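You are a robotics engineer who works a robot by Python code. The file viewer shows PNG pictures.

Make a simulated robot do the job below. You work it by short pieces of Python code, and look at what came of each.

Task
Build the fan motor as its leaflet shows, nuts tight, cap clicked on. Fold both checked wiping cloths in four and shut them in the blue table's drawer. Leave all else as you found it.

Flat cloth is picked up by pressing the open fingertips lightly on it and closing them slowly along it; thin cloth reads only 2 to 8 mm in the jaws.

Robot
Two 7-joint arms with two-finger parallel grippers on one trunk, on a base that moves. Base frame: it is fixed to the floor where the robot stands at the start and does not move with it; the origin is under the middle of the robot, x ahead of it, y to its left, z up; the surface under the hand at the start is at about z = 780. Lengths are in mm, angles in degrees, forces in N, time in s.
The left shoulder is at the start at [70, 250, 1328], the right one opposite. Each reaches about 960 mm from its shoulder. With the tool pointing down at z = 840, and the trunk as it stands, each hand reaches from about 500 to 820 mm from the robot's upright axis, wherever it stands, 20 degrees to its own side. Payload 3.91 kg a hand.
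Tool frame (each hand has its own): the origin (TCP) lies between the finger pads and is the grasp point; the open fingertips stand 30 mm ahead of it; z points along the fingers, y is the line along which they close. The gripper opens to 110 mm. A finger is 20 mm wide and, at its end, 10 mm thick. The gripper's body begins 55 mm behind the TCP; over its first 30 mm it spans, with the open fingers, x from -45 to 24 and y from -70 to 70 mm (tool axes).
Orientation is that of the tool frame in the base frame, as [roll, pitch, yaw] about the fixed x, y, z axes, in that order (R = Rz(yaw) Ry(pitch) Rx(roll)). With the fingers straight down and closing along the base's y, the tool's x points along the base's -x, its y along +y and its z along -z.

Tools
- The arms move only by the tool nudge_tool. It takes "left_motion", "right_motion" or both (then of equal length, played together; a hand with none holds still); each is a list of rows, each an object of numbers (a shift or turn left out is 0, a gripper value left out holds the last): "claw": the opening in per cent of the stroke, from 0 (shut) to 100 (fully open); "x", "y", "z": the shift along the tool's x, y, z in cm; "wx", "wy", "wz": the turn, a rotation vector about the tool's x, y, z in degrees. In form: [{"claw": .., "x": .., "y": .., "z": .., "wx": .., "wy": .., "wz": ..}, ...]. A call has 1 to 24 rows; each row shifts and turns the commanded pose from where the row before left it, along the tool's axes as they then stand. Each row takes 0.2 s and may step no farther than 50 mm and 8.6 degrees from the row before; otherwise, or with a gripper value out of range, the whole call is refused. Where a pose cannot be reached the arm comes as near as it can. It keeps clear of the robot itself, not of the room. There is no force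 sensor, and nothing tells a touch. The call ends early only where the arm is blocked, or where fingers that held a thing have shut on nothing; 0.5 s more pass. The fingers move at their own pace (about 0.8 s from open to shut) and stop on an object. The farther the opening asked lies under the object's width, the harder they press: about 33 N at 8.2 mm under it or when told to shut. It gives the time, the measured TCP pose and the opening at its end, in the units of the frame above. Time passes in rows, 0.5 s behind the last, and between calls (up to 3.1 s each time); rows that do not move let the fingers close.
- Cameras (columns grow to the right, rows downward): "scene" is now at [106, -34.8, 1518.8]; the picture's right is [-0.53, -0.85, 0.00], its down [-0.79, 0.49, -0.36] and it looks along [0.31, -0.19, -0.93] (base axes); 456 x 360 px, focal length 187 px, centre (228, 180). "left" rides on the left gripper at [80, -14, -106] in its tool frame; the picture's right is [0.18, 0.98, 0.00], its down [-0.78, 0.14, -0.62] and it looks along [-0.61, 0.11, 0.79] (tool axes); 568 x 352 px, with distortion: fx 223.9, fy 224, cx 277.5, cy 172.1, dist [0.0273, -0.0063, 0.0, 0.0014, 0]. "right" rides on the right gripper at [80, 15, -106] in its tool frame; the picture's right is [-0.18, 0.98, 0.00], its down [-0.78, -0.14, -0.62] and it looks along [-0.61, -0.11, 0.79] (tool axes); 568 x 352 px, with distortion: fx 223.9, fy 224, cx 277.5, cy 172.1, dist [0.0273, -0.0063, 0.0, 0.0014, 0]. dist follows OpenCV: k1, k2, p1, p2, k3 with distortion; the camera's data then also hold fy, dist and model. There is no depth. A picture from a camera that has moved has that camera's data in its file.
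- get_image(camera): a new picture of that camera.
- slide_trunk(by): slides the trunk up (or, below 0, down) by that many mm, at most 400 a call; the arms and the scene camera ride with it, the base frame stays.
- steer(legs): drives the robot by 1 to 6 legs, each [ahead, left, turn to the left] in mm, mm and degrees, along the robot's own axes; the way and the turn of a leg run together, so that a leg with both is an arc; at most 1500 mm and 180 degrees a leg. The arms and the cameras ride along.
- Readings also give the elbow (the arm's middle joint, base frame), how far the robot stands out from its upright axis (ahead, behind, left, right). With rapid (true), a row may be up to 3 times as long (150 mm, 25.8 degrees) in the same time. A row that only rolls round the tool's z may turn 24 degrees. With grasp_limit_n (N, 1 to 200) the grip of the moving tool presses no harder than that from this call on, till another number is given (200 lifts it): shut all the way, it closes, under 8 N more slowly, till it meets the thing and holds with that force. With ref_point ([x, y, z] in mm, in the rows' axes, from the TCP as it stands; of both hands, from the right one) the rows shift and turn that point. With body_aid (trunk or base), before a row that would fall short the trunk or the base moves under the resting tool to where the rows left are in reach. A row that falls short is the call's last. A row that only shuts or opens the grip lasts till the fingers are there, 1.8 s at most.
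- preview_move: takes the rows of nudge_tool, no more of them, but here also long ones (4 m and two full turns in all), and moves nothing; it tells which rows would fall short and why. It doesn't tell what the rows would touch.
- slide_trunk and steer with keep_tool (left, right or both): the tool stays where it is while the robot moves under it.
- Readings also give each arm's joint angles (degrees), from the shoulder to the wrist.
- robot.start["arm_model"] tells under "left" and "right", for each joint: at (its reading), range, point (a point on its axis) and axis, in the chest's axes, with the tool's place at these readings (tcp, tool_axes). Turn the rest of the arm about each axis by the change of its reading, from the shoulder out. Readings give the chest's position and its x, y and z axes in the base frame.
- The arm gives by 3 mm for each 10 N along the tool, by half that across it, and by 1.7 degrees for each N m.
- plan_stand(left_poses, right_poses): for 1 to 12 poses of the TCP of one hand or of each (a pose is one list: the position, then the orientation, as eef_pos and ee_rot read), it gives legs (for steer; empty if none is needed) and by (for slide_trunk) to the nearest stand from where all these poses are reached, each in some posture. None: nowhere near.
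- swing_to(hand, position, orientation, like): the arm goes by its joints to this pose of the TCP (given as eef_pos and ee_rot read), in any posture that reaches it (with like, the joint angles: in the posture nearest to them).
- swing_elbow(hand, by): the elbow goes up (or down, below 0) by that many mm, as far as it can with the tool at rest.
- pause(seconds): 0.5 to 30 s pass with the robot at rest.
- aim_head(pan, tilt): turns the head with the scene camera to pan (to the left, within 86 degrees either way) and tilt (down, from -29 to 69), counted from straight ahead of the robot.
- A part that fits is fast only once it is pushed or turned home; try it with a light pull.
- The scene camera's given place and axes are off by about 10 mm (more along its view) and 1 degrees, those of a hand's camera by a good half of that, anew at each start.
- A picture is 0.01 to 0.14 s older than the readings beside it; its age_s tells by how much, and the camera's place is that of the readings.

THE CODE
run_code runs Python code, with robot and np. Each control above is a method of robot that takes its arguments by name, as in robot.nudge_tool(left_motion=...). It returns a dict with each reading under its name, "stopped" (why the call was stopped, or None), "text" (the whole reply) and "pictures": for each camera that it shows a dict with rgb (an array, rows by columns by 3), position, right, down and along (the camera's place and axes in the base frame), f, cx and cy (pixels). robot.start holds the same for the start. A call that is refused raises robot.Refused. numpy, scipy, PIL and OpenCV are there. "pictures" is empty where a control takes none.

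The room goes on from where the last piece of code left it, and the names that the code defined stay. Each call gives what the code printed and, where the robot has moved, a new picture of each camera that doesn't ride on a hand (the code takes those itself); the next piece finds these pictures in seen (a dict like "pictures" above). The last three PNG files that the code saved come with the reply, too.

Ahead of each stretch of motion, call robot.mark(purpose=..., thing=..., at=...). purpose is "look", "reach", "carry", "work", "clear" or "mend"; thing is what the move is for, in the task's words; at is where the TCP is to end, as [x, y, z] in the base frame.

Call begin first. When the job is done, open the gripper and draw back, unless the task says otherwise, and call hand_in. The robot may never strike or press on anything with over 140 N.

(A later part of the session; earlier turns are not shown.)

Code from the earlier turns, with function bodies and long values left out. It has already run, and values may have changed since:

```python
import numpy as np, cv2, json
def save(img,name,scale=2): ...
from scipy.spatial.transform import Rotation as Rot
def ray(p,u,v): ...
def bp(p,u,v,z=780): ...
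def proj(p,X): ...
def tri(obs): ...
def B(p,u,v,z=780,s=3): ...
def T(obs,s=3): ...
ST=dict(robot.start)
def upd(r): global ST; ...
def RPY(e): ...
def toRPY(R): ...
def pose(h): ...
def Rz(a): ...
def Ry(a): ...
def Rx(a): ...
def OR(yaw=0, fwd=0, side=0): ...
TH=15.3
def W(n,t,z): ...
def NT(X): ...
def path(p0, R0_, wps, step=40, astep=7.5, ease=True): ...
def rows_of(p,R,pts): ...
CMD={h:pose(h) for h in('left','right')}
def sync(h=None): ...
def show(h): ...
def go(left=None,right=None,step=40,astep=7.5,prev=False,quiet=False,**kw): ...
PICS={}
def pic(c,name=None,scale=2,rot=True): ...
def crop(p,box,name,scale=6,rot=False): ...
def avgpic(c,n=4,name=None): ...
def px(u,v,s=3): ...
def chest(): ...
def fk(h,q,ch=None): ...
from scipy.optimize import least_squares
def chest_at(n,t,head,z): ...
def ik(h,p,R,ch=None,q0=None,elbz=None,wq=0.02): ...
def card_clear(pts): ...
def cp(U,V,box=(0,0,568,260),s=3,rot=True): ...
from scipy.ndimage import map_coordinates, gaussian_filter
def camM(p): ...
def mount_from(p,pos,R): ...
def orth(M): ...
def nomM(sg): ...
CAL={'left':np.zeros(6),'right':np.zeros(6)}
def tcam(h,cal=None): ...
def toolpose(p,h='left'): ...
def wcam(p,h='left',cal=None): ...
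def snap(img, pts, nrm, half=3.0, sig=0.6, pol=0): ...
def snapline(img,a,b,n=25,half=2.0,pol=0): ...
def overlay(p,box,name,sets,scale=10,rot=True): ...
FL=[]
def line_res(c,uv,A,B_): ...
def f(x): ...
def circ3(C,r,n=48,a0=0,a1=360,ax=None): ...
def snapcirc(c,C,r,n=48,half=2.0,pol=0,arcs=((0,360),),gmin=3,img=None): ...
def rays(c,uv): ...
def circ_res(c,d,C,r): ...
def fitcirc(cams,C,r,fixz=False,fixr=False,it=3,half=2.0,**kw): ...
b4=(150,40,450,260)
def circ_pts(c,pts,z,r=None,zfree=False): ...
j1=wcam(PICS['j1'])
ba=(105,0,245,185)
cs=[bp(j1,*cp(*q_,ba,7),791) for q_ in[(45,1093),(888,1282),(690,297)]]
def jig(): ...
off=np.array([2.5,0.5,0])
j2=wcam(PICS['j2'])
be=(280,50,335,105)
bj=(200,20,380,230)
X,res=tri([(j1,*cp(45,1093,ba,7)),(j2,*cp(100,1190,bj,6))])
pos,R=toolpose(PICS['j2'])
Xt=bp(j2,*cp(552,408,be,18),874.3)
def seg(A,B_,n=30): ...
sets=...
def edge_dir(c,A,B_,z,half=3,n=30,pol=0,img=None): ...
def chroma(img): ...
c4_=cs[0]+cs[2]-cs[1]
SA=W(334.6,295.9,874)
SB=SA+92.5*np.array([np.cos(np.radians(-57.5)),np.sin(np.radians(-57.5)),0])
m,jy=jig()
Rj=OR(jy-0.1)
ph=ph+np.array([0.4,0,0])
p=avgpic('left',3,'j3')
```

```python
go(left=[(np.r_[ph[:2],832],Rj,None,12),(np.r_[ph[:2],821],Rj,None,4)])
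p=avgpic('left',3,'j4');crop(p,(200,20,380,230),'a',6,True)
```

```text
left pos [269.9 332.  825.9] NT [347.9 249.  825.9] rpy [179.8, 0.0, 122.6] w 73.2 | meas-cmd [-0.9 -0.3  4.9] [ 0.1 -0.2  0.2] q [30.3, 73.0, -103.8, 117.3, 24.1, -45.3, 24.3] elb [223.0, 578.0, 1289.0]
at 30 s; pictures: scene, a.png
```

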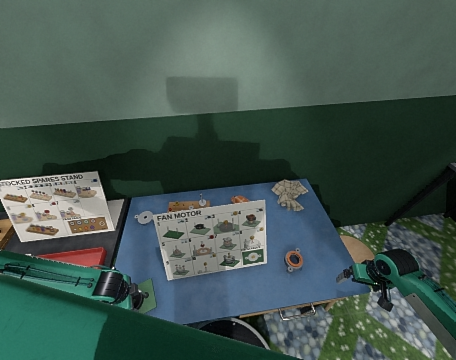

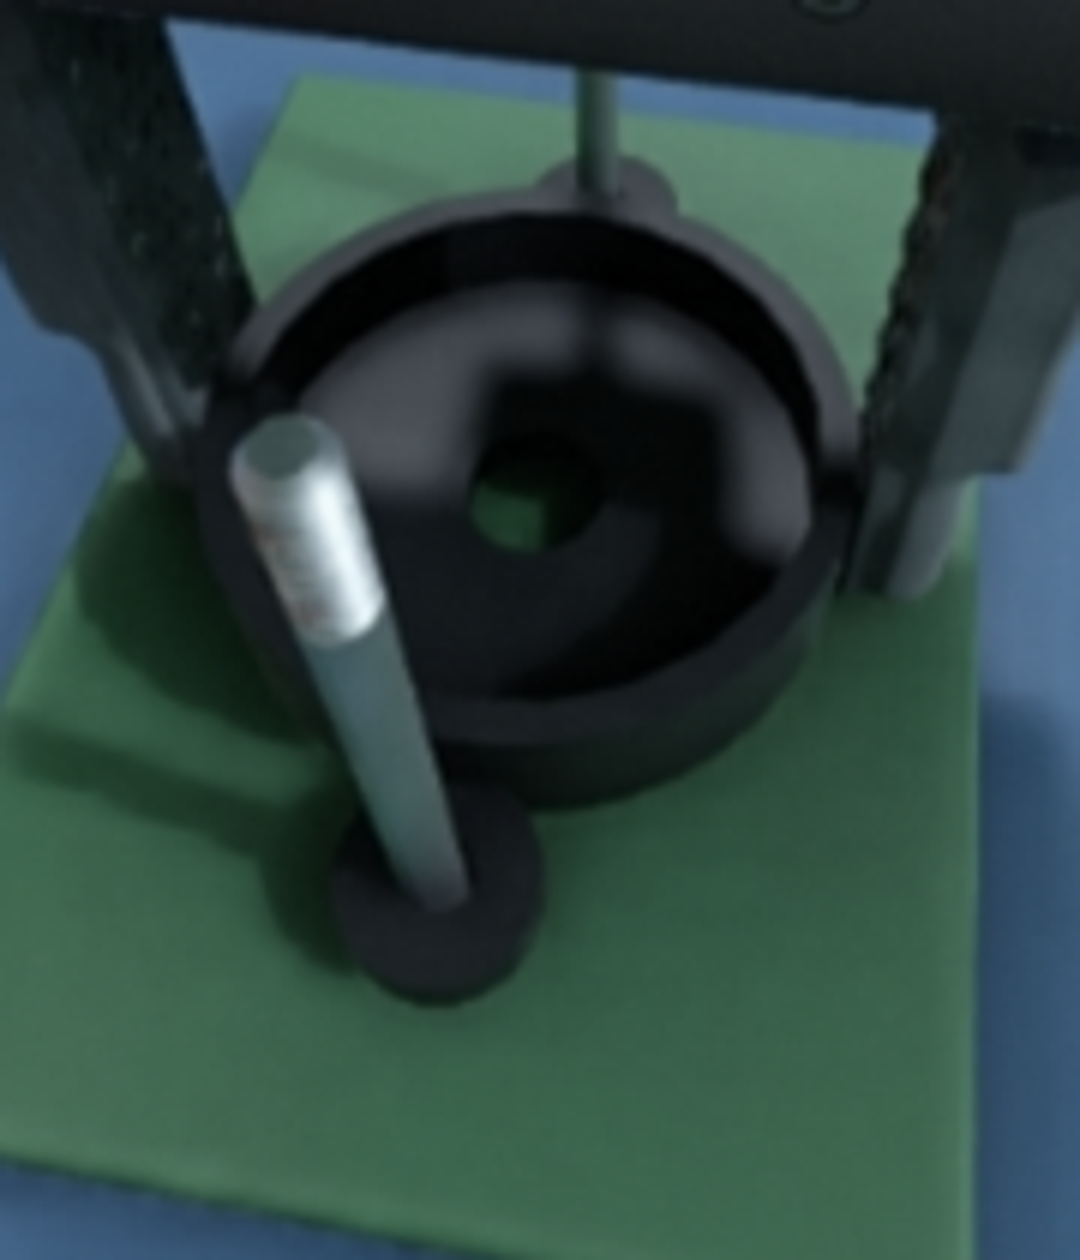

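```python
robot.mark(purpose='clear',thing='rear end bell',at=list(np.r_[ph[:2],920]))
go(left=[(np.r_[ph[:2],825.5],Rj,80),(np.r_[ph[:2],826],Rj,88),(np.r_[ph[:2],865],Rj,88,20)])
p=avgpic('left',3,'j5');crop(p,(200,20,380,230),'a',6,True)
go(left=[(np.r_[ph[:2],925],Rj,88,30)])
p=avgpic('left',3,'j6');crop(p,(200,20,380,230),'b',6,True)
```

```text
left pos [270.5 331.5 864.8] NT [348.4 248.4 864.8] rpy [179.8, -0.1, 122.6] w 88.2 | meas-cmd [-0.3 -0.8 -0.2] [ 0.2 -0.1  0.2] q [31.8, 77.5, -102.7, 123.7, 26.1, -48.2, 22.3] elb [211.9, 589.2, 1316.0]
left pos [270.7 331.7 924.5] NT [348.6 248.5 924.5] rpy [179.8, -0.1, 122.6] w 88.2 | meas-cmd [-0.1 -0.6 -0.5] [ 0.2 -0.1  0.2] q [34.1, 84.4, -100.5, 132.5, 30.4, -51.9, 18.8] elb [190.1, 600.1, 1358.0]
at 32 s; pictures: scene, a.png, b.png
```

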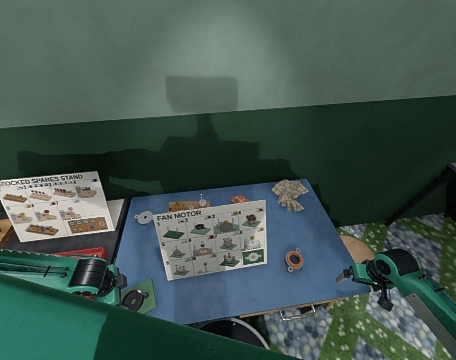

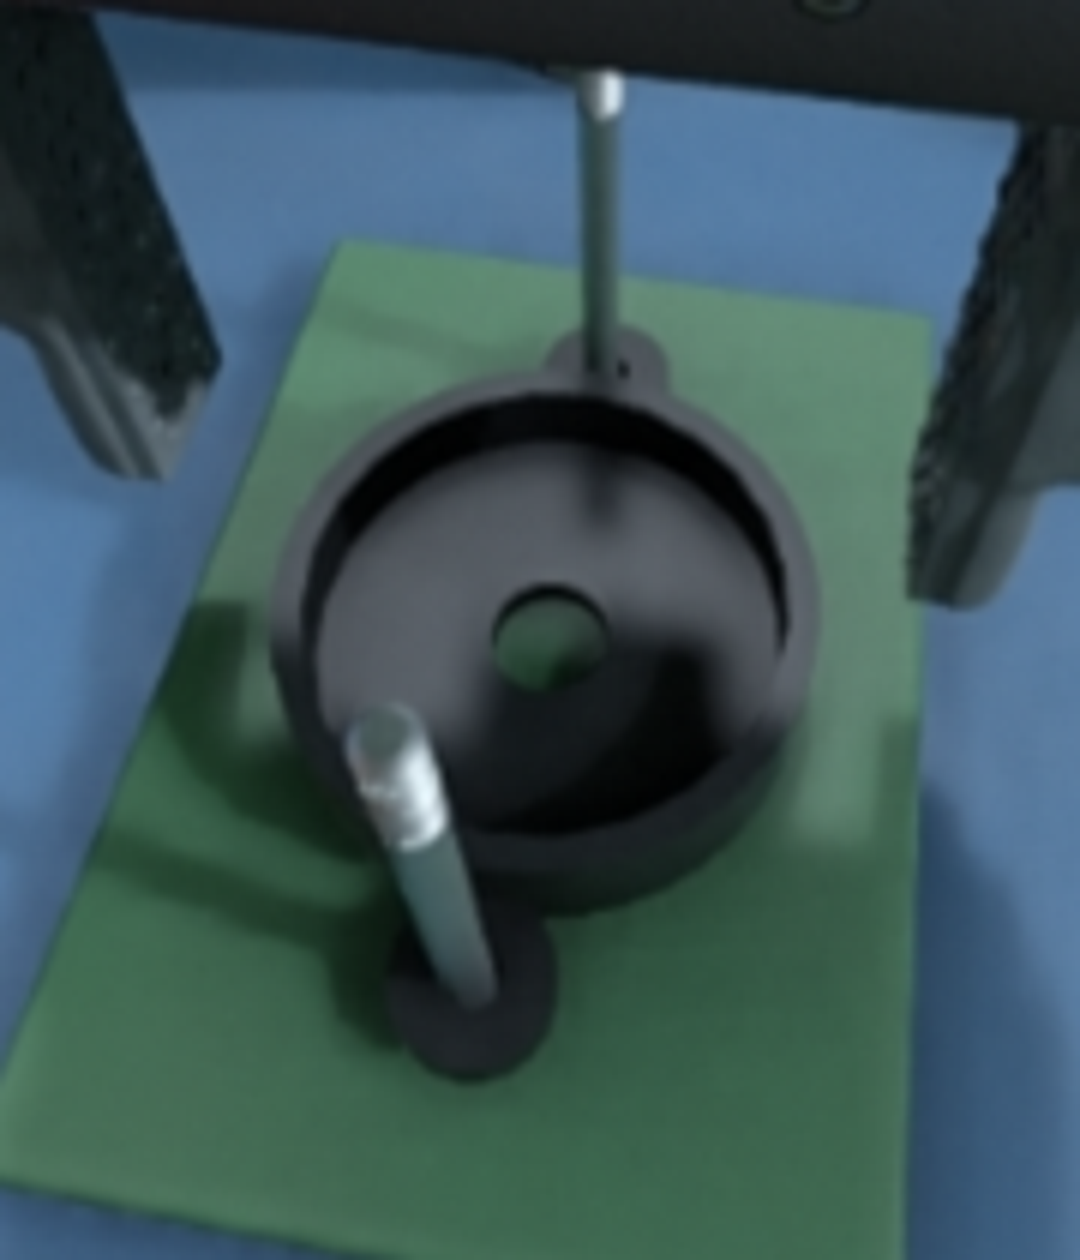

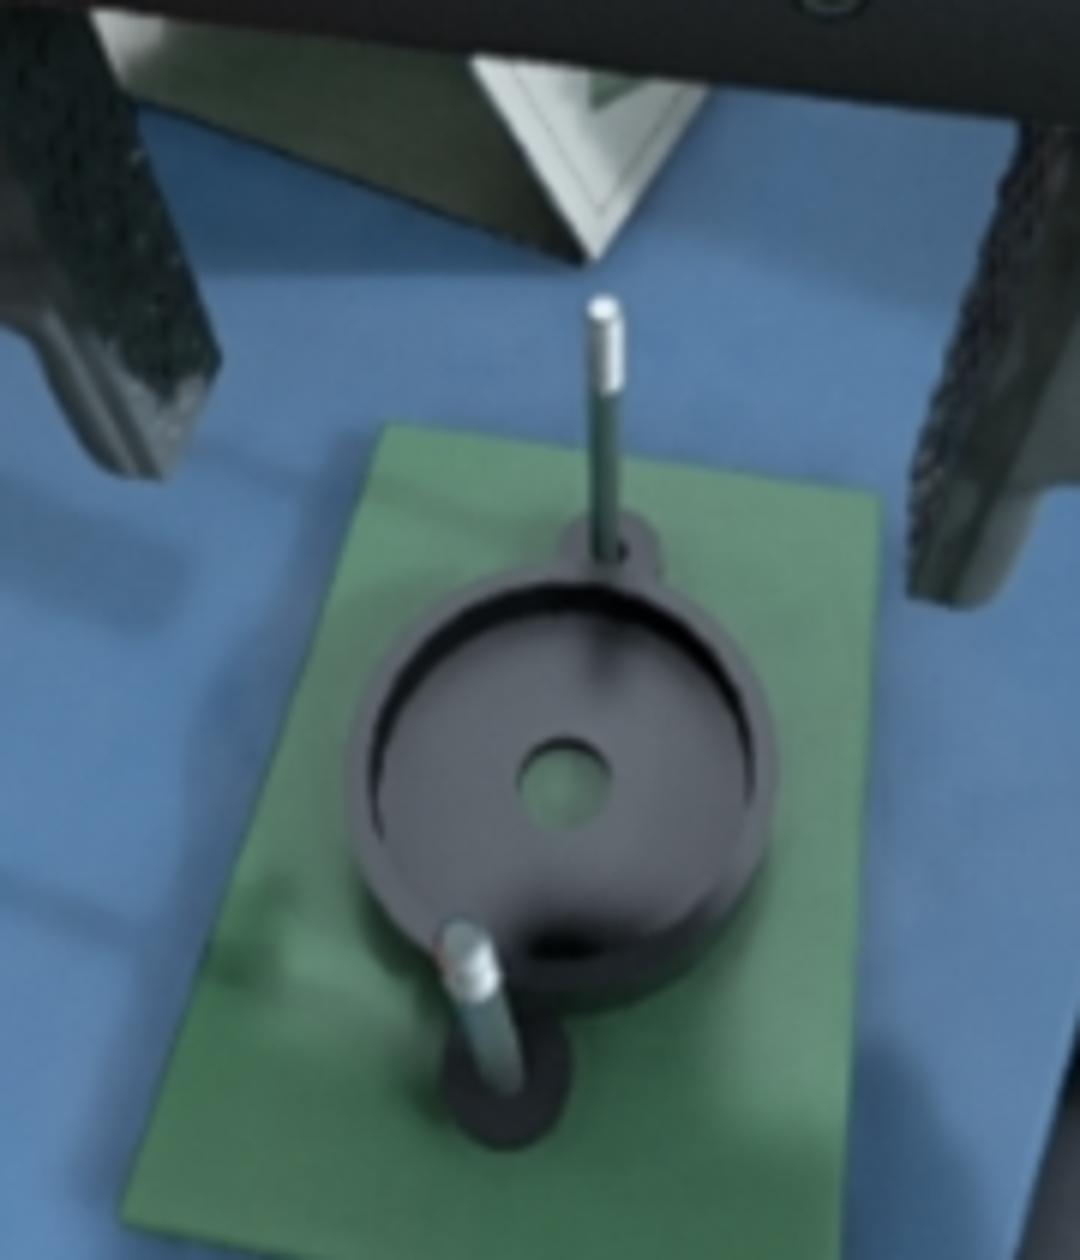

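```python
PT={'tipA':{'j1':cp(723,798,ba,7),'j2':cp(552,408,be,18),'j3':cp(440,866,bj,6),'j4':cp(277,447,bj,6),'j5':cp(381,733,bj,6),'j6':cp(463,943,bj,6)},
    'tipB':{'j1':cp(597,90,ba,7),'j3':cp(602,183,bj,6),'j6':cp(602,308,bj,6)}}
views=['j1','j2','j3','j4','j5','j6']
def plate_corners(x):
    cx,cy,z,yw,L,Wd=x;R=Rz(yw)
    return [np.array([cx,cy,z])+R@np.array([a*L/2,b*Wd/2,0]) for a,b in((-1,1),(-1,-1),(1,-1),(1,1))]
pl0=np.r_[m[:2],792,-57.5,146,106.5]
def green(img):
    f=img.astype(float);return (f[...,1]-f[...,2])/(f.sum(-1)+20)
EDG=[]
for v in views:
    c=wcam(PICS[v]);G=gaussian_filter(green(c['rgb']),.7);Bl=gaussian_filter(c['rgb'][...,2].astype(float),.7);C=plate_corners(pl0);im=chroma(c['rgb'])
    for k in range(4):
        P3=seg(C[k],C[(k+1)%4],50)[2:-2];q=proj(c,P3);t=np.gradient(q,axis=0);nr=np.stack([t[:,1],-t[:,0]],1);nr/=np.linalg.norm(nr,axis=1)[:,None]
        nr*=np.sign(((q-proj(c,pl0[:3]))*nr).sum(1))[:,None]
        ok=(q[:,0]>6)&(q[:,0]<560)&(q[:,1]>6)&(q[:,1]<345);q=q[ok];nr=nr[ok]
        if len(q)<3: continue
        e,g=snap(im,q,nr,4)
        smp=lambda A,P_:map_coordinates(A,[P_[:,1],P_[:,0]],order=1,mode='nearest')
        ok=(g>5)&(smp(G,e-3*nr)>.03)&(smp(G,e+3*nr)<-.06)&(smp(Bl,e+3*nr)>90)
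        if ok.sum()>4: EDG.append((v,k,e[ok]))
print([(v,k,len(e)) for v,k,e in EDG])
# finger lines at a second opening (88.2) against the blue table
img=PICS['j6']['rgb'];img3=PICS['rb3']['rgb']
FL2=[(snapline(img3,cp(465,530,b4,5),cp(280,150,b4,5)),(10,46,30),(10,46,-40)),(snapline(img3,cp(515,410,b4,5),cp(418,170,b4,5)),(-10,46,30),(-10,46,-40)),
     (snapline(img3,cp(1128,630,b4,5),cp(1268,280,b4,5)),(10,-46,30),(10,-46,-40)),(snapline(img3,cp(1128,520,b4,5),cp(1213,275,b4,5)),(-10,-46,30),(-10,-46,-40)),
     (snapline(img3,cp(1130,657,b4,5),cp(1170,660,b4,5),n=6,half=1.5),(10,-46,30),(10,-60,30)),(snapline(img3,cp(465,549,b4,5),cp(430,545,b4,5),n=6,half=1.5),(10,46,30),(10,60,30))]
BODY2=snapline(img3,cp(430,158,b4,5),cp(1200,253,b4,5),n=40,half=2)
def line_res(c,uv,A,B_):
    A=np.array(A,float);B_=np.array(B_,float);nn=np.cross(A-c['position'],B_-c['position']);nn/=np.linalg.norm(nn)
    d=rays(c,uv);return d@nn/np.linalg.norm(d,axis=1)*224
def pert(c,d,ctr):
    Rr=Rot.from_rotvec(np.radians(d[3:])).as_matrix()
    return dict(c,position=ctr+Rr@(c['position']-ctr)+d[:3],right=Rr@c['right'],down=Rr@c['down'],along=Rr@c['along'])
def unpack(x): return x[:6],x[6:12],x[12:15],x[15:18],x[18:20],x[20:23],x[23:].reshape(-1,6)
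def f(x,verbose=False):
    cal,pl,A,B_,tilt,fp,dv=unpack(x);r=[]
    cams={v:pert(pert(wcam(PICS[v],cal=cal),dv[i],toolpose(PICS[v])[0]),np.r_[0,0,0,tilt,0],pl0[:3]) for i,v in enumerate(views)}
    C=plate_corners(pl)
    for v,k,e in EDG:
        rr=line_res(cams[v],e,C[k],C[(k+1)%4]);r.append(rr/np.sqrt(len(e))*2/.3)
        if verbose: print(v,k,rr.mean().round(2),rr.std().round(2))
    for nm,X in(('tipA',A),('tipB',B_)):
        for v,uv in PT[nm].items():
            rr=proj(cams[v],X)[0]-uv;r.append(rr/.3)
            if verbose: print(nm,v,rr.round(2))
    c=tcam('left',cal)
    for e,a,b_ in FL+FL2:
        fx=lambda a:(np.sign(a[0])*(10+fp[1]),a[1]+np.sign(a[1])*fp[2],a[2])
        rr=line_res(c,e,fx(a),fx(b_));r.append(rr/np.sqrt(len(e))*1.5/.3)
        if verbose: print('fin',rr.mean().round(2),rr.std().round(2))
    r.append(line_res(c,BODY2,(fp[0],0,-55),(fp[0],50,-55))/np.sqrt(40)*2/.3)
    r+=[cal[:3]/6,cal[3:]/.6,tilt/.4,[(fp[0]-24)/1,fp[1]/.5,fp[2]/.3,(A[2]-B_[2])/.1]]
    for i,v in enumerate(views): r.append(dv[i]/(np.array([1,1,1,.2,.2,.2]) if v=='j1' else np.array([.25,.25,.25,.07,.07,.07])))
    return np.concatenate(r)
x0=np.r_[CAL['left'],pl0,SA,SB,0,0,24,0,0,np.zeros(36)]
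s=least_squares(f,x0,loss='soft_l1');f(s.x,True)
cal,plj,A,B_,tilt,fp,dv=unpack(s.x);print('cal',cal.round(2),'plate',NT(plj[:3]),plj[3:].round(2),NT(A),NT(B_),np.linalg.norm(A-B_),tilt,fp);print(dv.round(2))
```

```text
[('j1', 1, 46), ('j1', 2, 31), ('j1', 3, 34), ('j2', 0, 46), ('j2', 1, 37), ('j2', 3, 23), ('j3', 0, 44), ('j3', 1, 35), ('j3', 3, 24), ('j4', 1, 25), ('j4', 2, 42), ('j4', 3, 31), ('j5', 1, 29), ('j5', 2, 43), ('j5', 3, 46), ('j6', 0, 40), ('j6', 1, 46), ('j6', 2, 42), ('j6', 3, 46)]
j1 1 0.1 0.06
j1 2 0.03 0.34
j1 3 0.06 0.09
j2 0 0.0 0.07
j2 1 -0.01 0.16
j2 3 0.04 0.11
j3 0 0.03 0.06
j3 1 -0.07 0.14
j3 3 0.05 0.12
j4 1 0.07 0.26
j4 2 0.04 0.17
j4 3 -0.03 0.21
j5 1 -0.04 0.19
j5 2 -0.04 0.12
j5 3 -0.15 0.32
j6 0 -0.04 0.06
j6 1 -0.05 0.12
j6 2 0.0 0.1
j6 3 0.02 0.11
tipA j1 [-0.05 -0.06]
tipA j2 [ 0.02 -0.23]
tipA j3 [0.59 0.21]
tipA j4 [-0.16  0.06]
tipA j5 [-0.21 -0.13]
tipA j6 [0.56 0.12]
tipB j1 [-0.05  0.23]
tipB j3 [ 0.15 -0.32]
tipB j6 [-0.1   0.07]
fin 0.12 0.09
fin -0.0 0.06
fin 0.06 0.09
fin -0.01 0.16
fin -0.16 0.26
fin 0.09 0.19
fin -0.04 0.11
fin -0.07 0.12
fin -0.12 0.25
fin 0.14 0.16
fin -0.0 0.28
fin -0.08 0.16
fin 0.05 0.08
cal [ 5.09 -8.79 -3.64  0.21  0.36  0.25] plate [348.2 251.9 788.5] [-57.21 150.03 109.88] [334.  296.2 874.8] [361.8 208.4 874.8] 92.06244975598551 [-0.06876013  0.00700712] [ 2.32902135e+01 -4.46386894e-01 -1.71066755e-02]
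[[-0.47 -0.96  0.48 -0.04 -0.05  0.11]
 [-0.34  0.12 -0.09 -0.01  0.02  0.  ]
 [ 0.19  0.01 -0.05 -0.02  0.03 -0.02]
 [ 0.07 -0.12 -0.1   0.03 -0.02  0.02]
 [-0.05 -0.    0.12  0.   -0.05  0.  ]
 [ 0.06  0.04  0.09  0.01  0.03 -0.03]]
at 32 s; pictures: none, as the robot has not moved
```

```python
CAL['left']=cal.copy();SA=A.copy();SB=B_.copy()
a1,b,c3,c4=[wcam(PICS[k]) for k in('over1','rb1','rb2','rb3')]
for n,(A_,B2,C_) in dict(fe2=((683,496),(935,330),(878,149)),re1=((697,645),(950,490),(897,330)),re2=(None,(923,720),(847,611)),nutB=((970,445),(1295,328),(1338,132)),cap=((1070,506),(1443,412),(1542,213)),r3=((1119,543),(1506,471),(1625,291)),r3b=(None,(1486,485),(1591,313)),foot=((804,697),(1086,576),(1075,429)),gus=(None,(1285,638),(1344,496))).items():
    X,res=tri([(c,*cp(*q)) for c,q in zip((a1,b,c3),(A_,B2,C_)) if q is not None]);print(n,NT(X),res)
X,res=tri([(b,*cp(923,720)),(c3,*cp(847,611)),(c4,*cp(713,872,b4,5))]);print(NT(X),res)
j5,j6=wcam(PICS['j5']),wcam(PICS['j6'])
C,r,e,E=fitcirc([j5,j6],W(347.5,251.8,793),8,half=2.5);print('hole',NT(C),r,e);HOLE=C
overlay(PICS['j6'],(260,70,320,130),'a',[E[1]],14)
C,r,e,E=fitcirc([j5,j6],W(347.5,251.8,808),37,half=2,arcs=((-180,60),));print('rim',NT(C),r,e)
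sc=avgpic('scene',3,'sc3');save(sc['rgb'],'b.png',3)
```

```text
fe2 [707.4 219.5 797.3] [array([-0.1, -0.2]), array([0. , 0.4]), array([ 0. , -0.1])]
re1 [626.5 200.9 784.4] [array([0.4, 0.2]), array([-0.5,  0.1]), array([ 0.1, -0.6])]
re2 [533.4 203.2 786.7] [array([ 0.1, -0.1]), array([-0.1,  0.1])]
nutB [737.4  32.3 806. ] [array([-0.4, -0.5]), array([-0.1,  0.4]), array([0.9, 0.2])]
cap [697.3 -25.2 809.7] [array([-0.1, -0.2]), array([-0.7,  0. ]), array([1.2, 0.2])]
r3 [679.8 -57.  793.4] [array([-0.4, -0.4]), array([-0.4, -0.4]), array([1.5, 0.9])]
r3b [677.9 -56.4 780.1] [array([-0.3, -0.2]), array([0.4, 0.2])]
foot [600.8 136.5 779. ] [array([-0.1, -0.3]), array([0.1, 0.3]), array([ 0.1, -0. ])]
gus [591.1  52.8 779.1] [array([0.2, 0.1]), array([-0.2, -0.1])]
[533.4 203.3 785.9] [array([ 0.2, -0.2]), array([-0. , -0.1]), array([-0.4,  0.4])]
hole [348.6 250.1 791. ] 8.528542955649575 0.3009944763337367
rim [347.8 251.4 808.9] 37.11636426208154 0.2173244927933802
at 32 s; pictures: a.png, b.png
```

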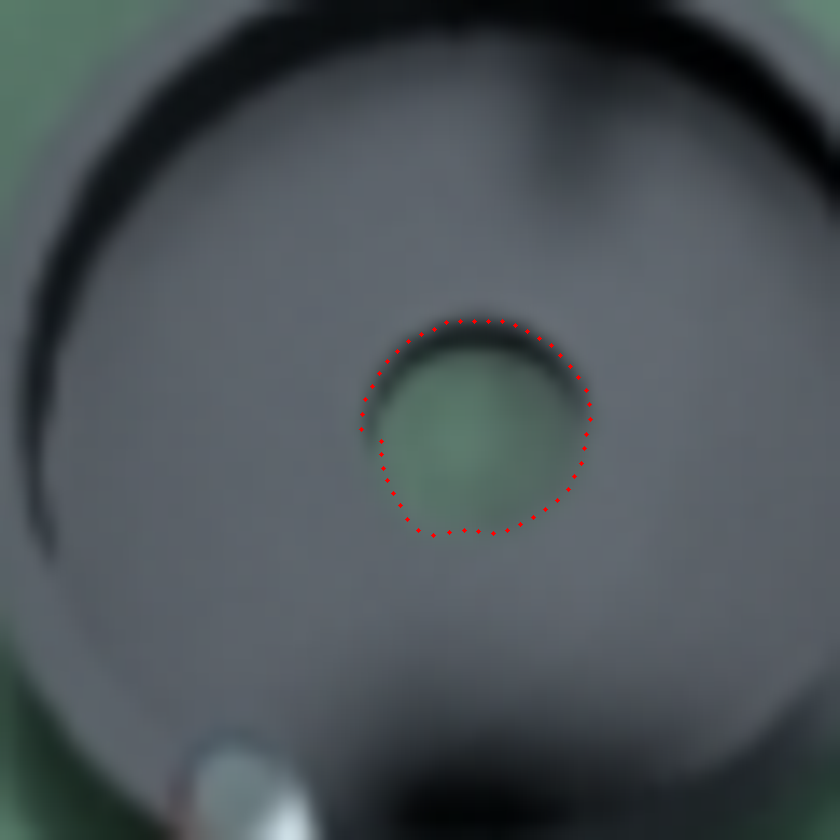

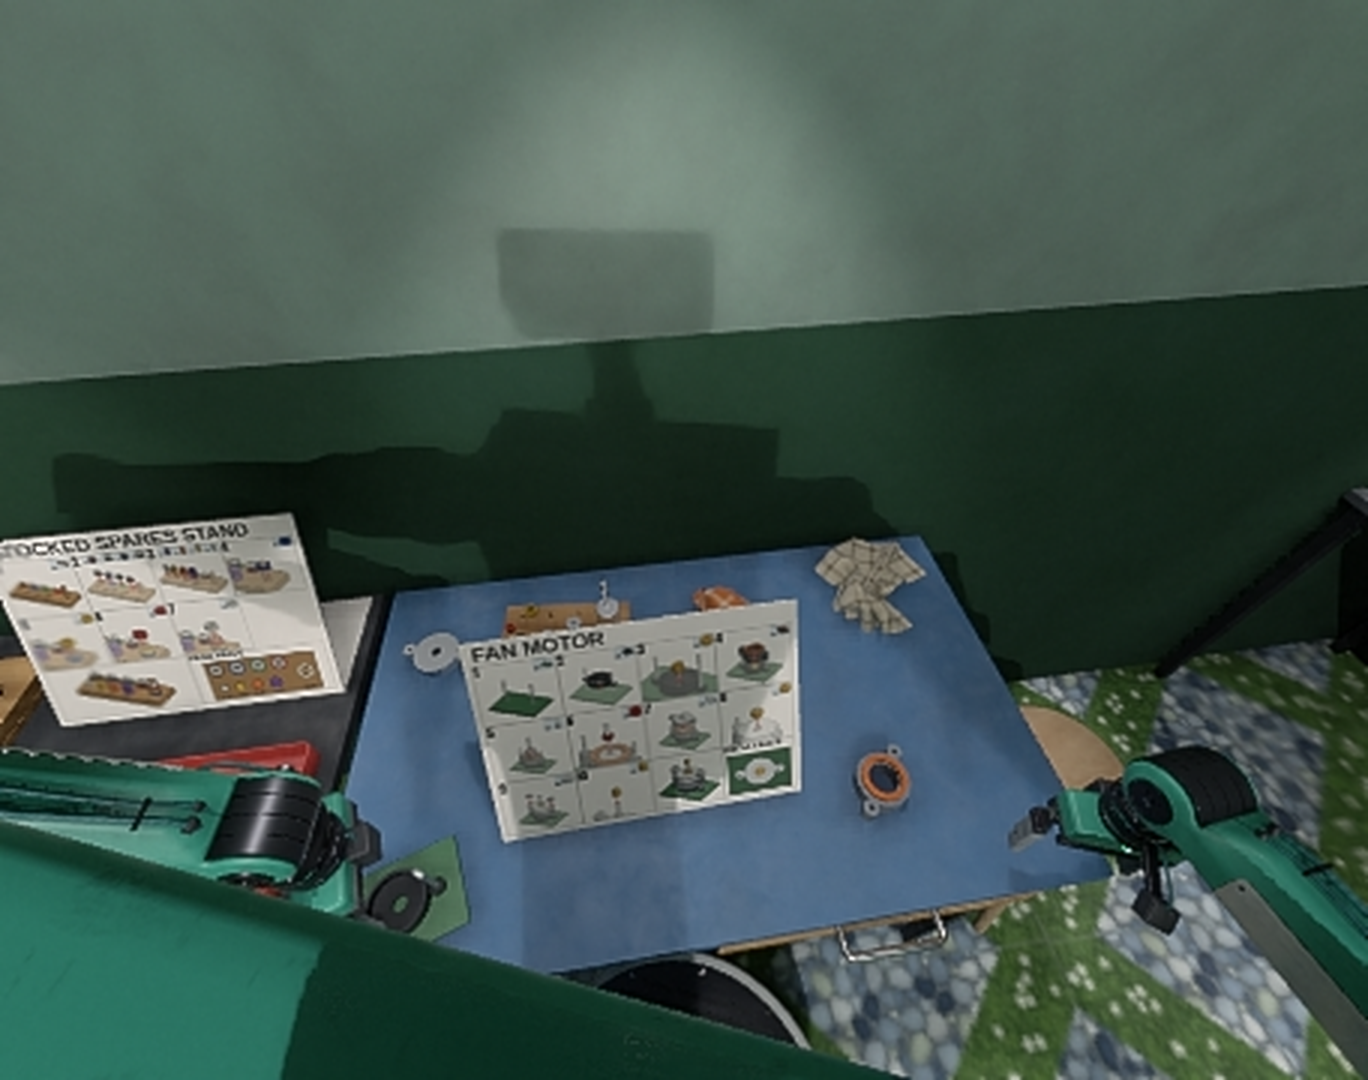

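```python
CTR=W(347.9,251.6,793.5)
def sim(h,wps,verbose=True):
    pts=path(*CMD[h],wps,40,10);q=np.array(ST[h+'_joint angles']);mc=1e9;me=0
    for p_,R_,_ in pts:
        q,e,P_=ik(h,p_,R_,None,q,wq=0.05);mc=min(mc,card_clear(P_));me=max(me,e)
    if verbose: print('end q',q.round(),'err',round(me,1),'elbow',NT(P_[3]),'min card clearance',round(mc))
    return q
a1=wcam(PICS['over1'])
for n,(U,V,z) in dict(bushA=(859,391,808),bushB=(833,477,808),red=(806,434,803),nutA=(905,476,806),nutB=(970,445,806),cap=(1070,506,810),rotor=(1068,420,830),peg1=(836,404,798),peg2=(905,409,798),peg3=(976,416,798)).items():
    print(n,NT(bp(a1,*cp(U,V),z)))
w=[(W(540,255,940),OR(TH-80),40),(W(660,235,940),OR(TH-100),36),(W(725,140,905),OR(TH-122),36)]
sim('left',w+[(W(713,123,826),OR(TH-122),36)])
r=go(left=w,prev=True)
```

```text
bushA [776.6 107.2 808. ]
bushB [716.1 123.3 808. ]
red [747.2 142.7 803. ]
nutA [717.5  76.9 806. ]
nutB [738.5  33.  806. ]
cap [697.7 -25.  810. ]
rotor [745.6 -27.8 830. ]
peg1 [771.5 123.4 798. ]
peg2 [767.9  74.9 798. ]
peg3 [762.8  25.5 798. ]
end q [ 53.  44. -90.  66.  74. -56. -74.] err 0.0 elbow [ 493.7  334.4 1227. ] min card clearance 89
13 rows: every row is in reach
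at 32 s; pictures: scene
```

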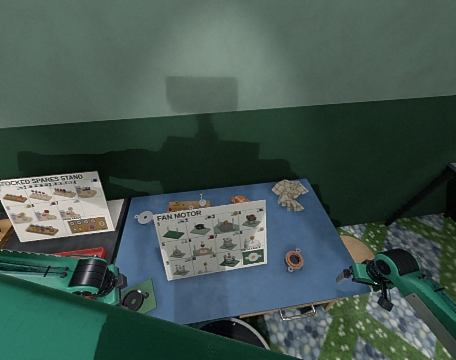

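```python
robot.mark(purpose='reach',thing='first brass bush',at=list(W(716,123,832)))
w=[(W(540,255,940),OR(TH-80),40),(W(660,235,940),OR(TH-100),38),(W(730,150,900),OR(TH-122),38)]
go(left=w)
print(card_clear(fk('left',ST['left_joint angles'])[2]))
p=avgpic('left',3,'k1');crop(p,(100,0,468,240),'a',4,True)
```

```text
left pos [664.7 336.7 900.2] NT [730.  149.4 900.2] rpy [179.9, -0.2, 73.2] w 37.2 | meas-cmd [ 0.2 -0.6  0.2] [ 0.2 -0.2 -0.1] q [58.3, 51.9, -89.2, 75.3, 75.8, -61.7, -74.9] elb [375.1, 490.0, 1271.0]
142.2233806376434
at 36 s; pictures: scene, a.png
```

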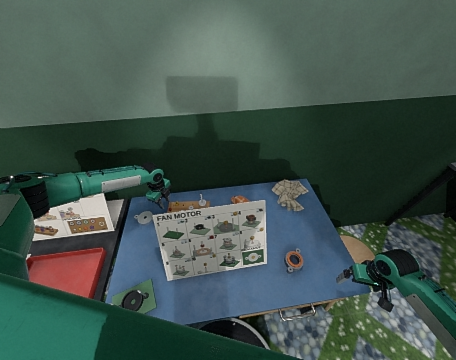

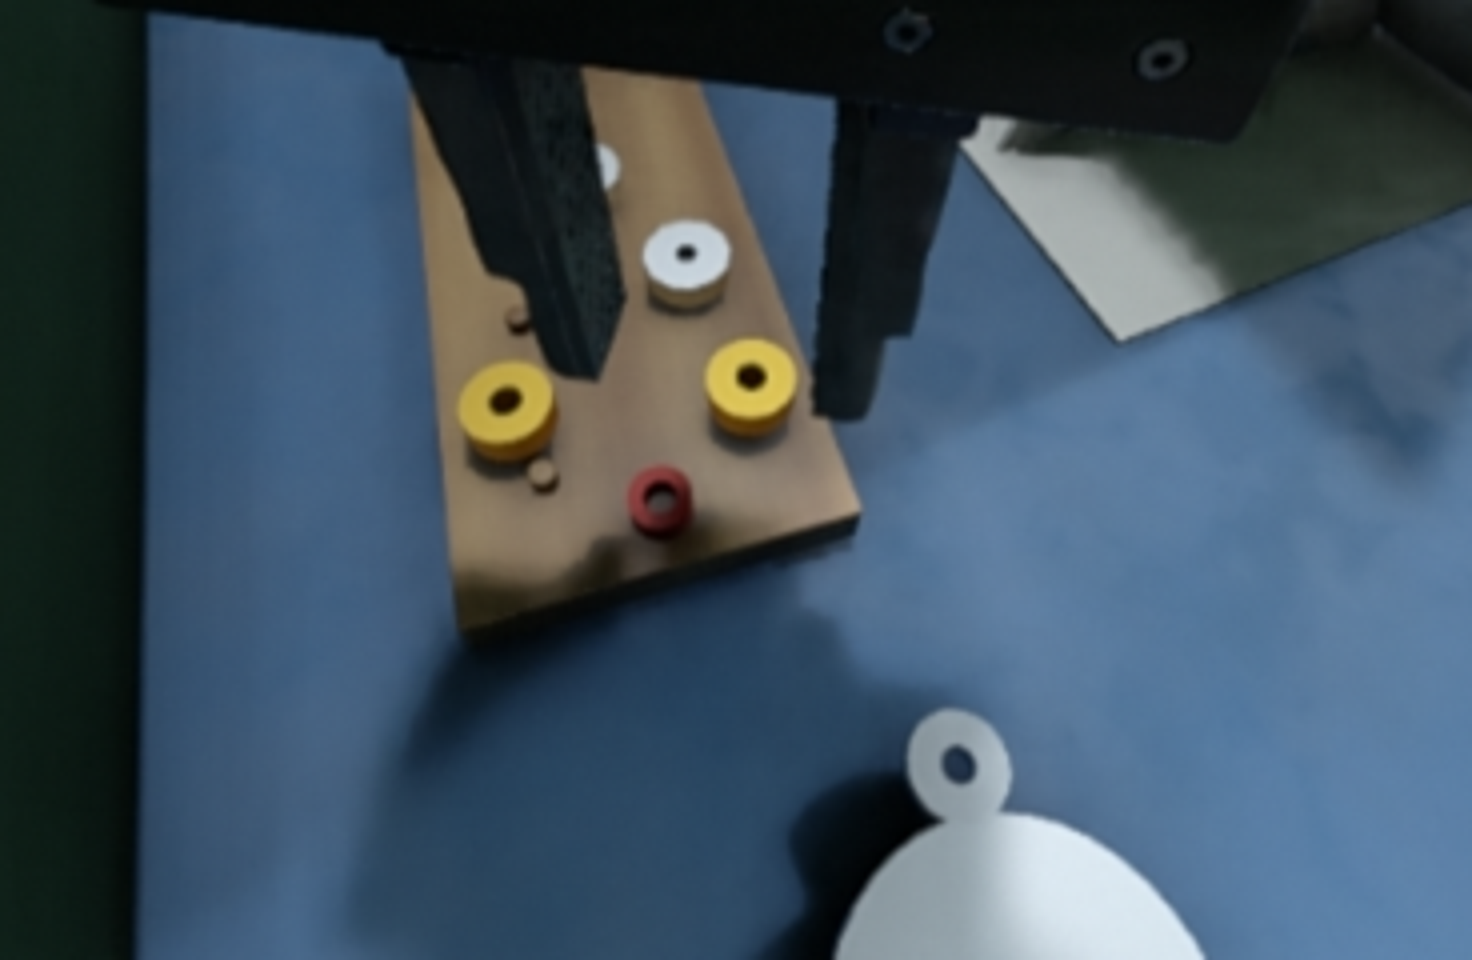

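```python
k1=wcam(PICS['k1']);bk=(100,0,468,240)
for n,(A_,B2) in dict(bushA=((859,391),(505,400)),bushB=((833,477),(751,375)),red=((806,434),(659,493)),nutA=((905,476),(686,252)),r2=((777,510),(860,510)),r1=((799,371),(461,636)),foot=((804,697),(1121,343)),fe2=((683,496),(958,764))).items():
    X,res=tri([(a1,*cp(*A_)),(k1,*cp(*B2,bk,4))]);print(n,NT(X),res)
for z in(808,812):
    X=bp(k1,*cp(751,375,bk,4),z);C,r,e,E=fitcirc([k1],X,12,fixz=True,half=2.5);print(NT(C),r,e)
crop(k1,(250,60,370,200),'a',9,True)
```

```text
bushA [773.3 107.6 812.7] [array([ 0.2, -0.4]), array([0.9, 0.3])]
bushB [713.8 123.7 812.2] [array([ 0.3, -0.4]), array([0.8, 0.4])]
red [745.  142.8 806.8] [array([ 0.2, -0.3]), array([0.7, 0.3])]
nutA [715.4  77.7 809.6] [array([ 0.3, -0.4]), array([0.7, 0.3])]
r2 [699.1 160.  793.9] [array([ 0.5, -0.4]), array([1. , 0.6])]
r1 [797.9 152.4 794.3] [array([ 0.4, -0.6]), array([1.7, 0.6])]
foot [600.2 137.8 781.6] [array([ 0.8, -0.6]), array([1.2, 0.6])]
fe2 [706.  219.2 801.8] [array([ 0.3, -0.2]), array([0.7, 0.5])]
[712.6 122.6 808. ] 11.675015169219591 0.08717285538208545
[713.4 124.8 812. ] 11.4424595939913 0.08693268835864137
at 36 s; pictures: a.png
```

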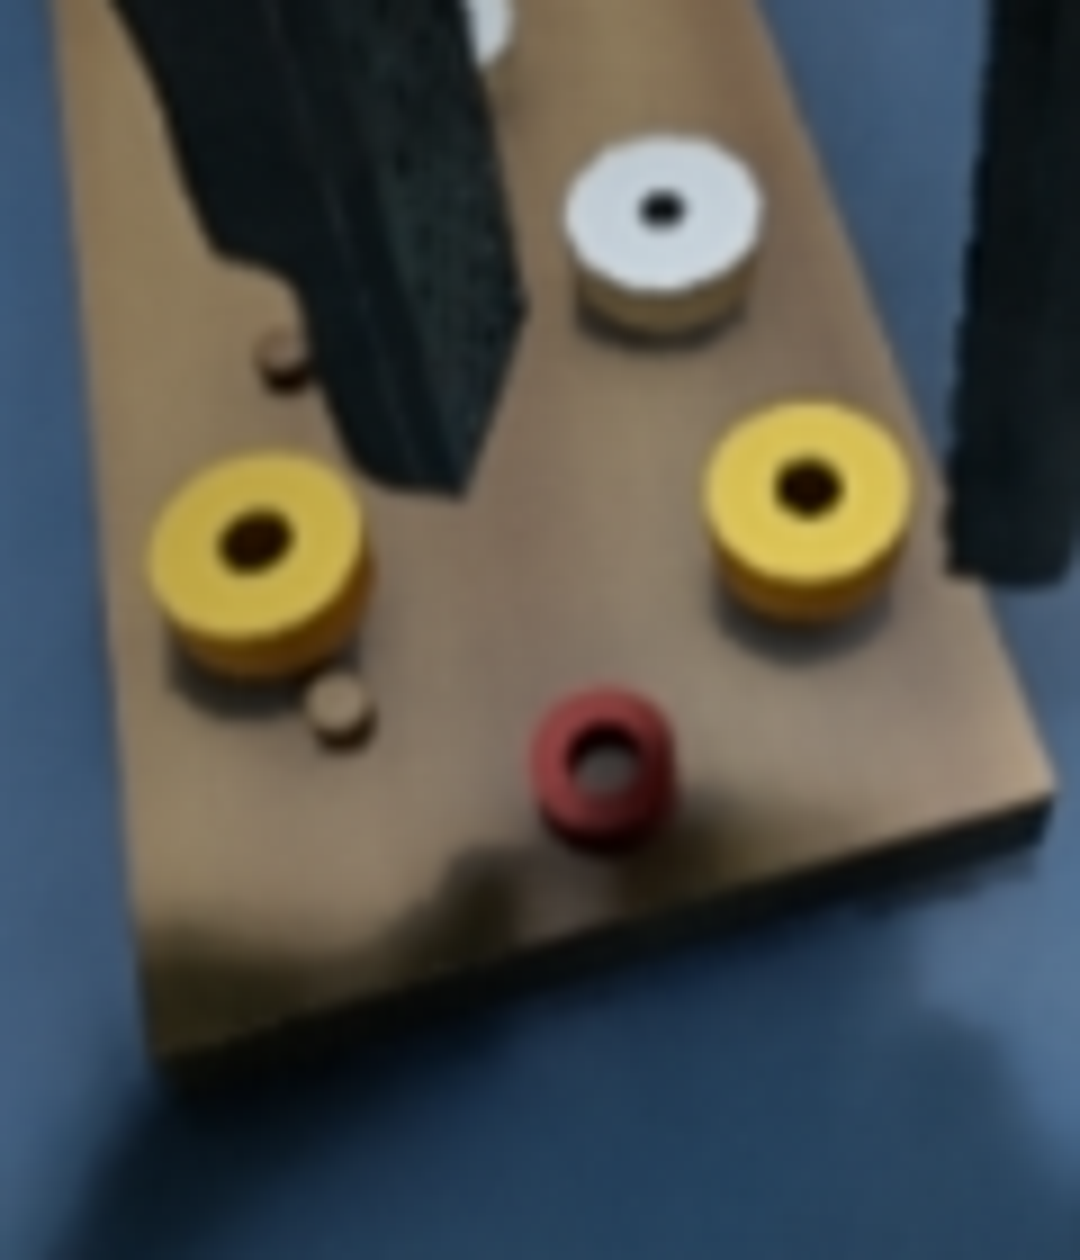

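```python
Xb=W(713.4,124.8,812);Rk=OR(TH-122)
go(left=[(np.r_[Xb[:2],870],Rk,None),(np.r_[Xb[:2],850],Rk,None,20)])
p=avgpic('left',3,'k2');k2=wcam(p)
C,r,e,E=fitcirc([k1,k2],Xb,11.5,half=2.5);print(NT(C),r,e)
pos,R=toolpose(p);print(R.T@(C-pos))
overlay(p,(230,80,350,200),'a',[E[1],proj(k2,circ3(C-[0,0,10],r,24)),proj(k2,circ3(C-[0,0,18],8,24))],9)
```

```text
left pos [655.2 308.4 849.4] NT [713.4 124.6 849.4] rpy [179.9, -0.2, 73.2] w 37.2 | meas-cmd [ 0.  -0.2 -0.6] [ 0.2 -0.2 -0.1] q [55.3, 47.1, -91.4, 71.4, 73.9, -57.3, -72.4] elb [385.1, 466.1, 1244.9]
[713.  123.6 810.5] 11.465698353555986 0.348600265822001
[-1.23054881  0.34921226 38.7494145 ]
at 37 s; pictures: scene, a.png
```

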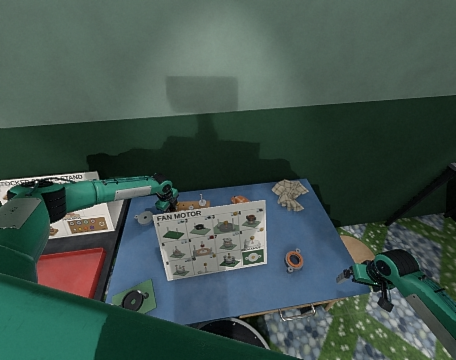

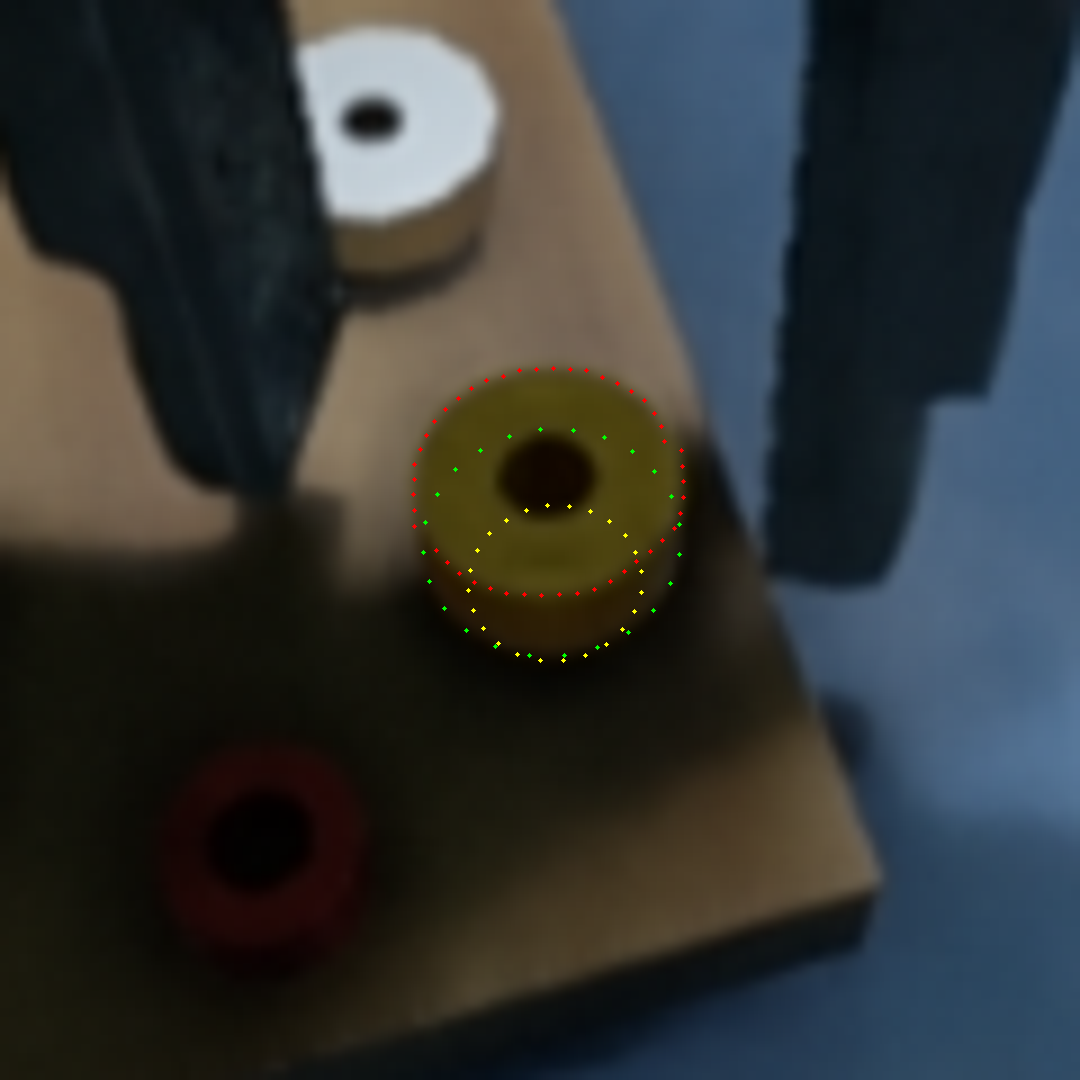

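```python
Xb=W(713.1,123.9,811)
pg=np.r_[Xb[:2],834.3]
go(left=[(pg,Rk,32,10),(pg,Rk,28),(pg,Rk,24),(pg,Rk,8)])
p=avgpic('left',2,'k3')
robot.mark(purpose='carry',thing='first brass bush',at=list(np.r_[CTR[:2],828]))
go(left=[(pg+[0,0,16],Rk,None,8),(pg+W(0,10,60),Rk,None,25)])
p=avgpic('left',3,'k4');crop(p,(230,80,350,200),'a',9,True)
```

```text
left pos [655.  307.  834.1] NT [712.8 123.3 834.1] rpy [-179.9, 0.1, 73.2] w 21.8 | meas-cmd [-0.1 -0.7 -0.2] [-0.1  0.1 -0.1] q [54.0, 45.6, -91.1, 68.8, 74.3, -56.2, -73.6] elb [387.1, 458.0, 1236.1]
left pos [651.7 317.2 894.7] NT [712.3 134.  894.7] rpy [180.0, 0.1, 73.3] w 21.8 | meas-cmd [-0.8 -0.1  0.4] [-0.1  0.  -0. ] q [57.5, 51.6, -89.5, 77.9, 74.2, -61.6, -71.4] elb [374.9, 488.9, 1266.9]
at 40 s; pictures: scene, a.png
```

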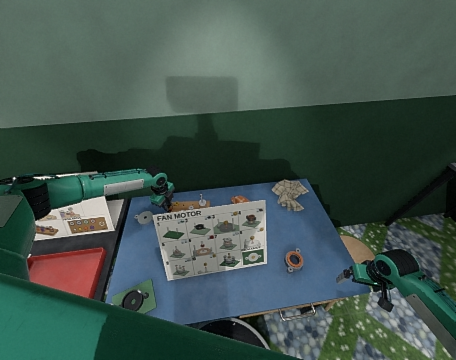

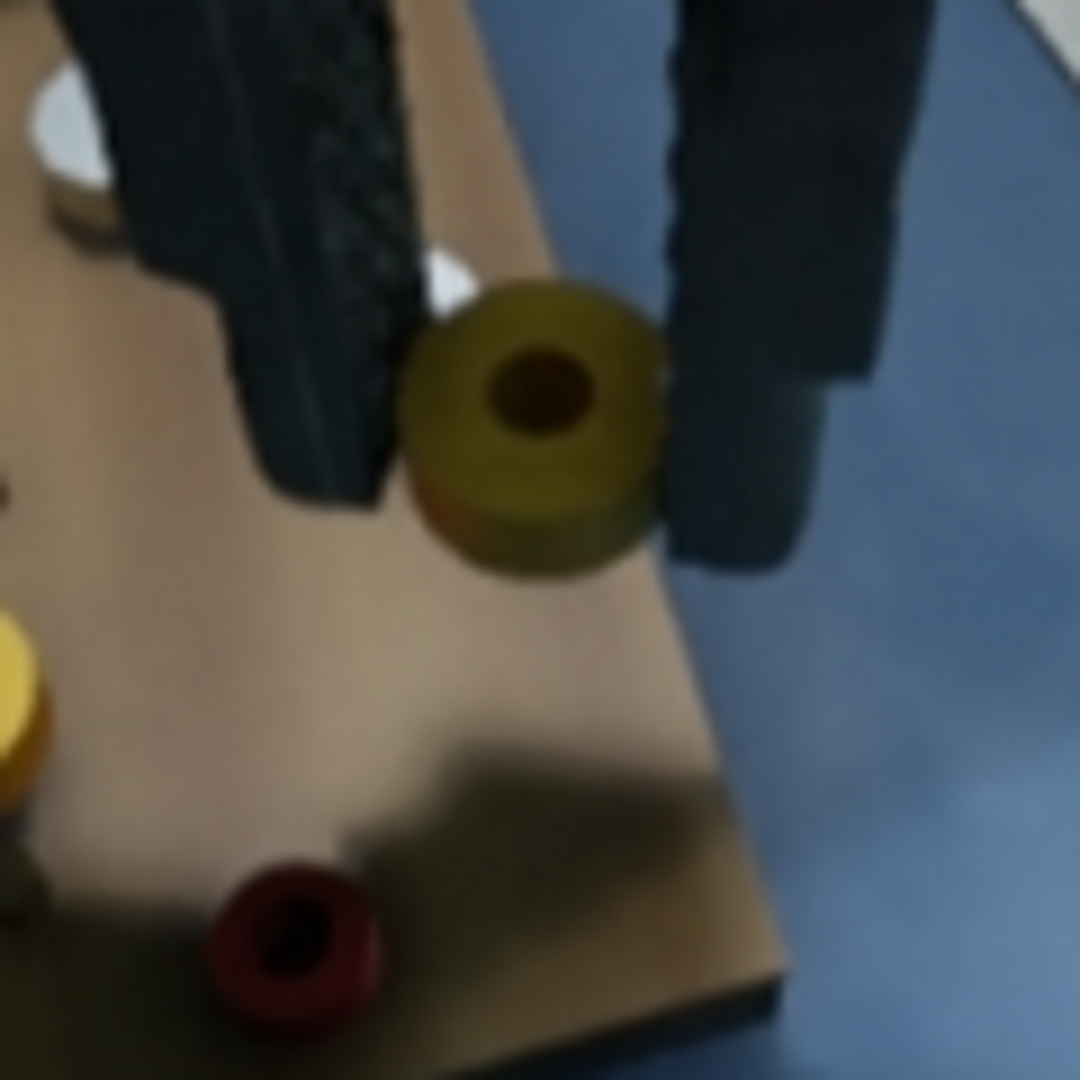

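```python
def tcamp(p):
    c=tcam('left');c['rgb']=p['rgb'];return c
bq=(230,80,350,200)
for k in('k3','k4'):
    tc=tcamp(PICS[k]);X=bp(tc,*cp(541,391,bq,9),23.1)
    C,r,e,E=fitcirc([tc],X,4.2,fixz=True,half=2,gmin=2);print(C.round(2),r,e)
    C2,r2,e,E2=fitcirc([tc],C,11.2,fixz=True,half=1.5,gmin=1.5,arcs=((130,230),(-50,50)));print(C2.round(2),r2,e)
overlay(PICS['k4'],bq,'a',[E[0],E2[0],proj(tc,circ3(C+[0,0,10],11.2,24))],9)
Rj=OR(-57.3)
offb=np.r_[C[:2],0]
ph=CTR-Rj@offb;ph[2]=850
w=[(W(680,225,925),OR(TH-108),None),(W(540,255,935),OR(TH-85),None),(W(400,252,932),Rj,None),(np.r_[ph[:2],915],Rj,None),(ph,Rj,None,25)]
sim('left',w)
go(left=w)
p=avgpic('left',3,'j7');crop(p,(200,20,380,230),'b',6,True)
```

```text
[ 0.08  0.08 23.1 ] 4.070157923360881 0.08485688869888565
[ 0.19  0.19 23.1 ] 11.329590468937667 0.19956257976433603
[ 0.06  0.06 23.1 ] 4.113801503291605 0.06769736984294207
[ 0.24  0.1  23.1 ] 11.220888847064945 0.1673374282169823
end q [  30.   76. -102.  121.   26.  -47.   22.] err 0.0 elbow [ 361.6  510.1 1305. ] min card clearance 126
left pos [269.4 333.6 848.6] NT [347.9 250.7 848.6] rpy [-179.8, 0.0, 122.5] w 21.8 | meas-cmd [ 0.2 -0.8 -1.4] [-0.1  0.2 -0.2] q [31.0, 75.9, -103.0, 120.9, 25.8, -46.5, 22.5] elb [214.9, 585.0, 1307.1]
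at 43 s; pictures: scene, a.png, b.png
```

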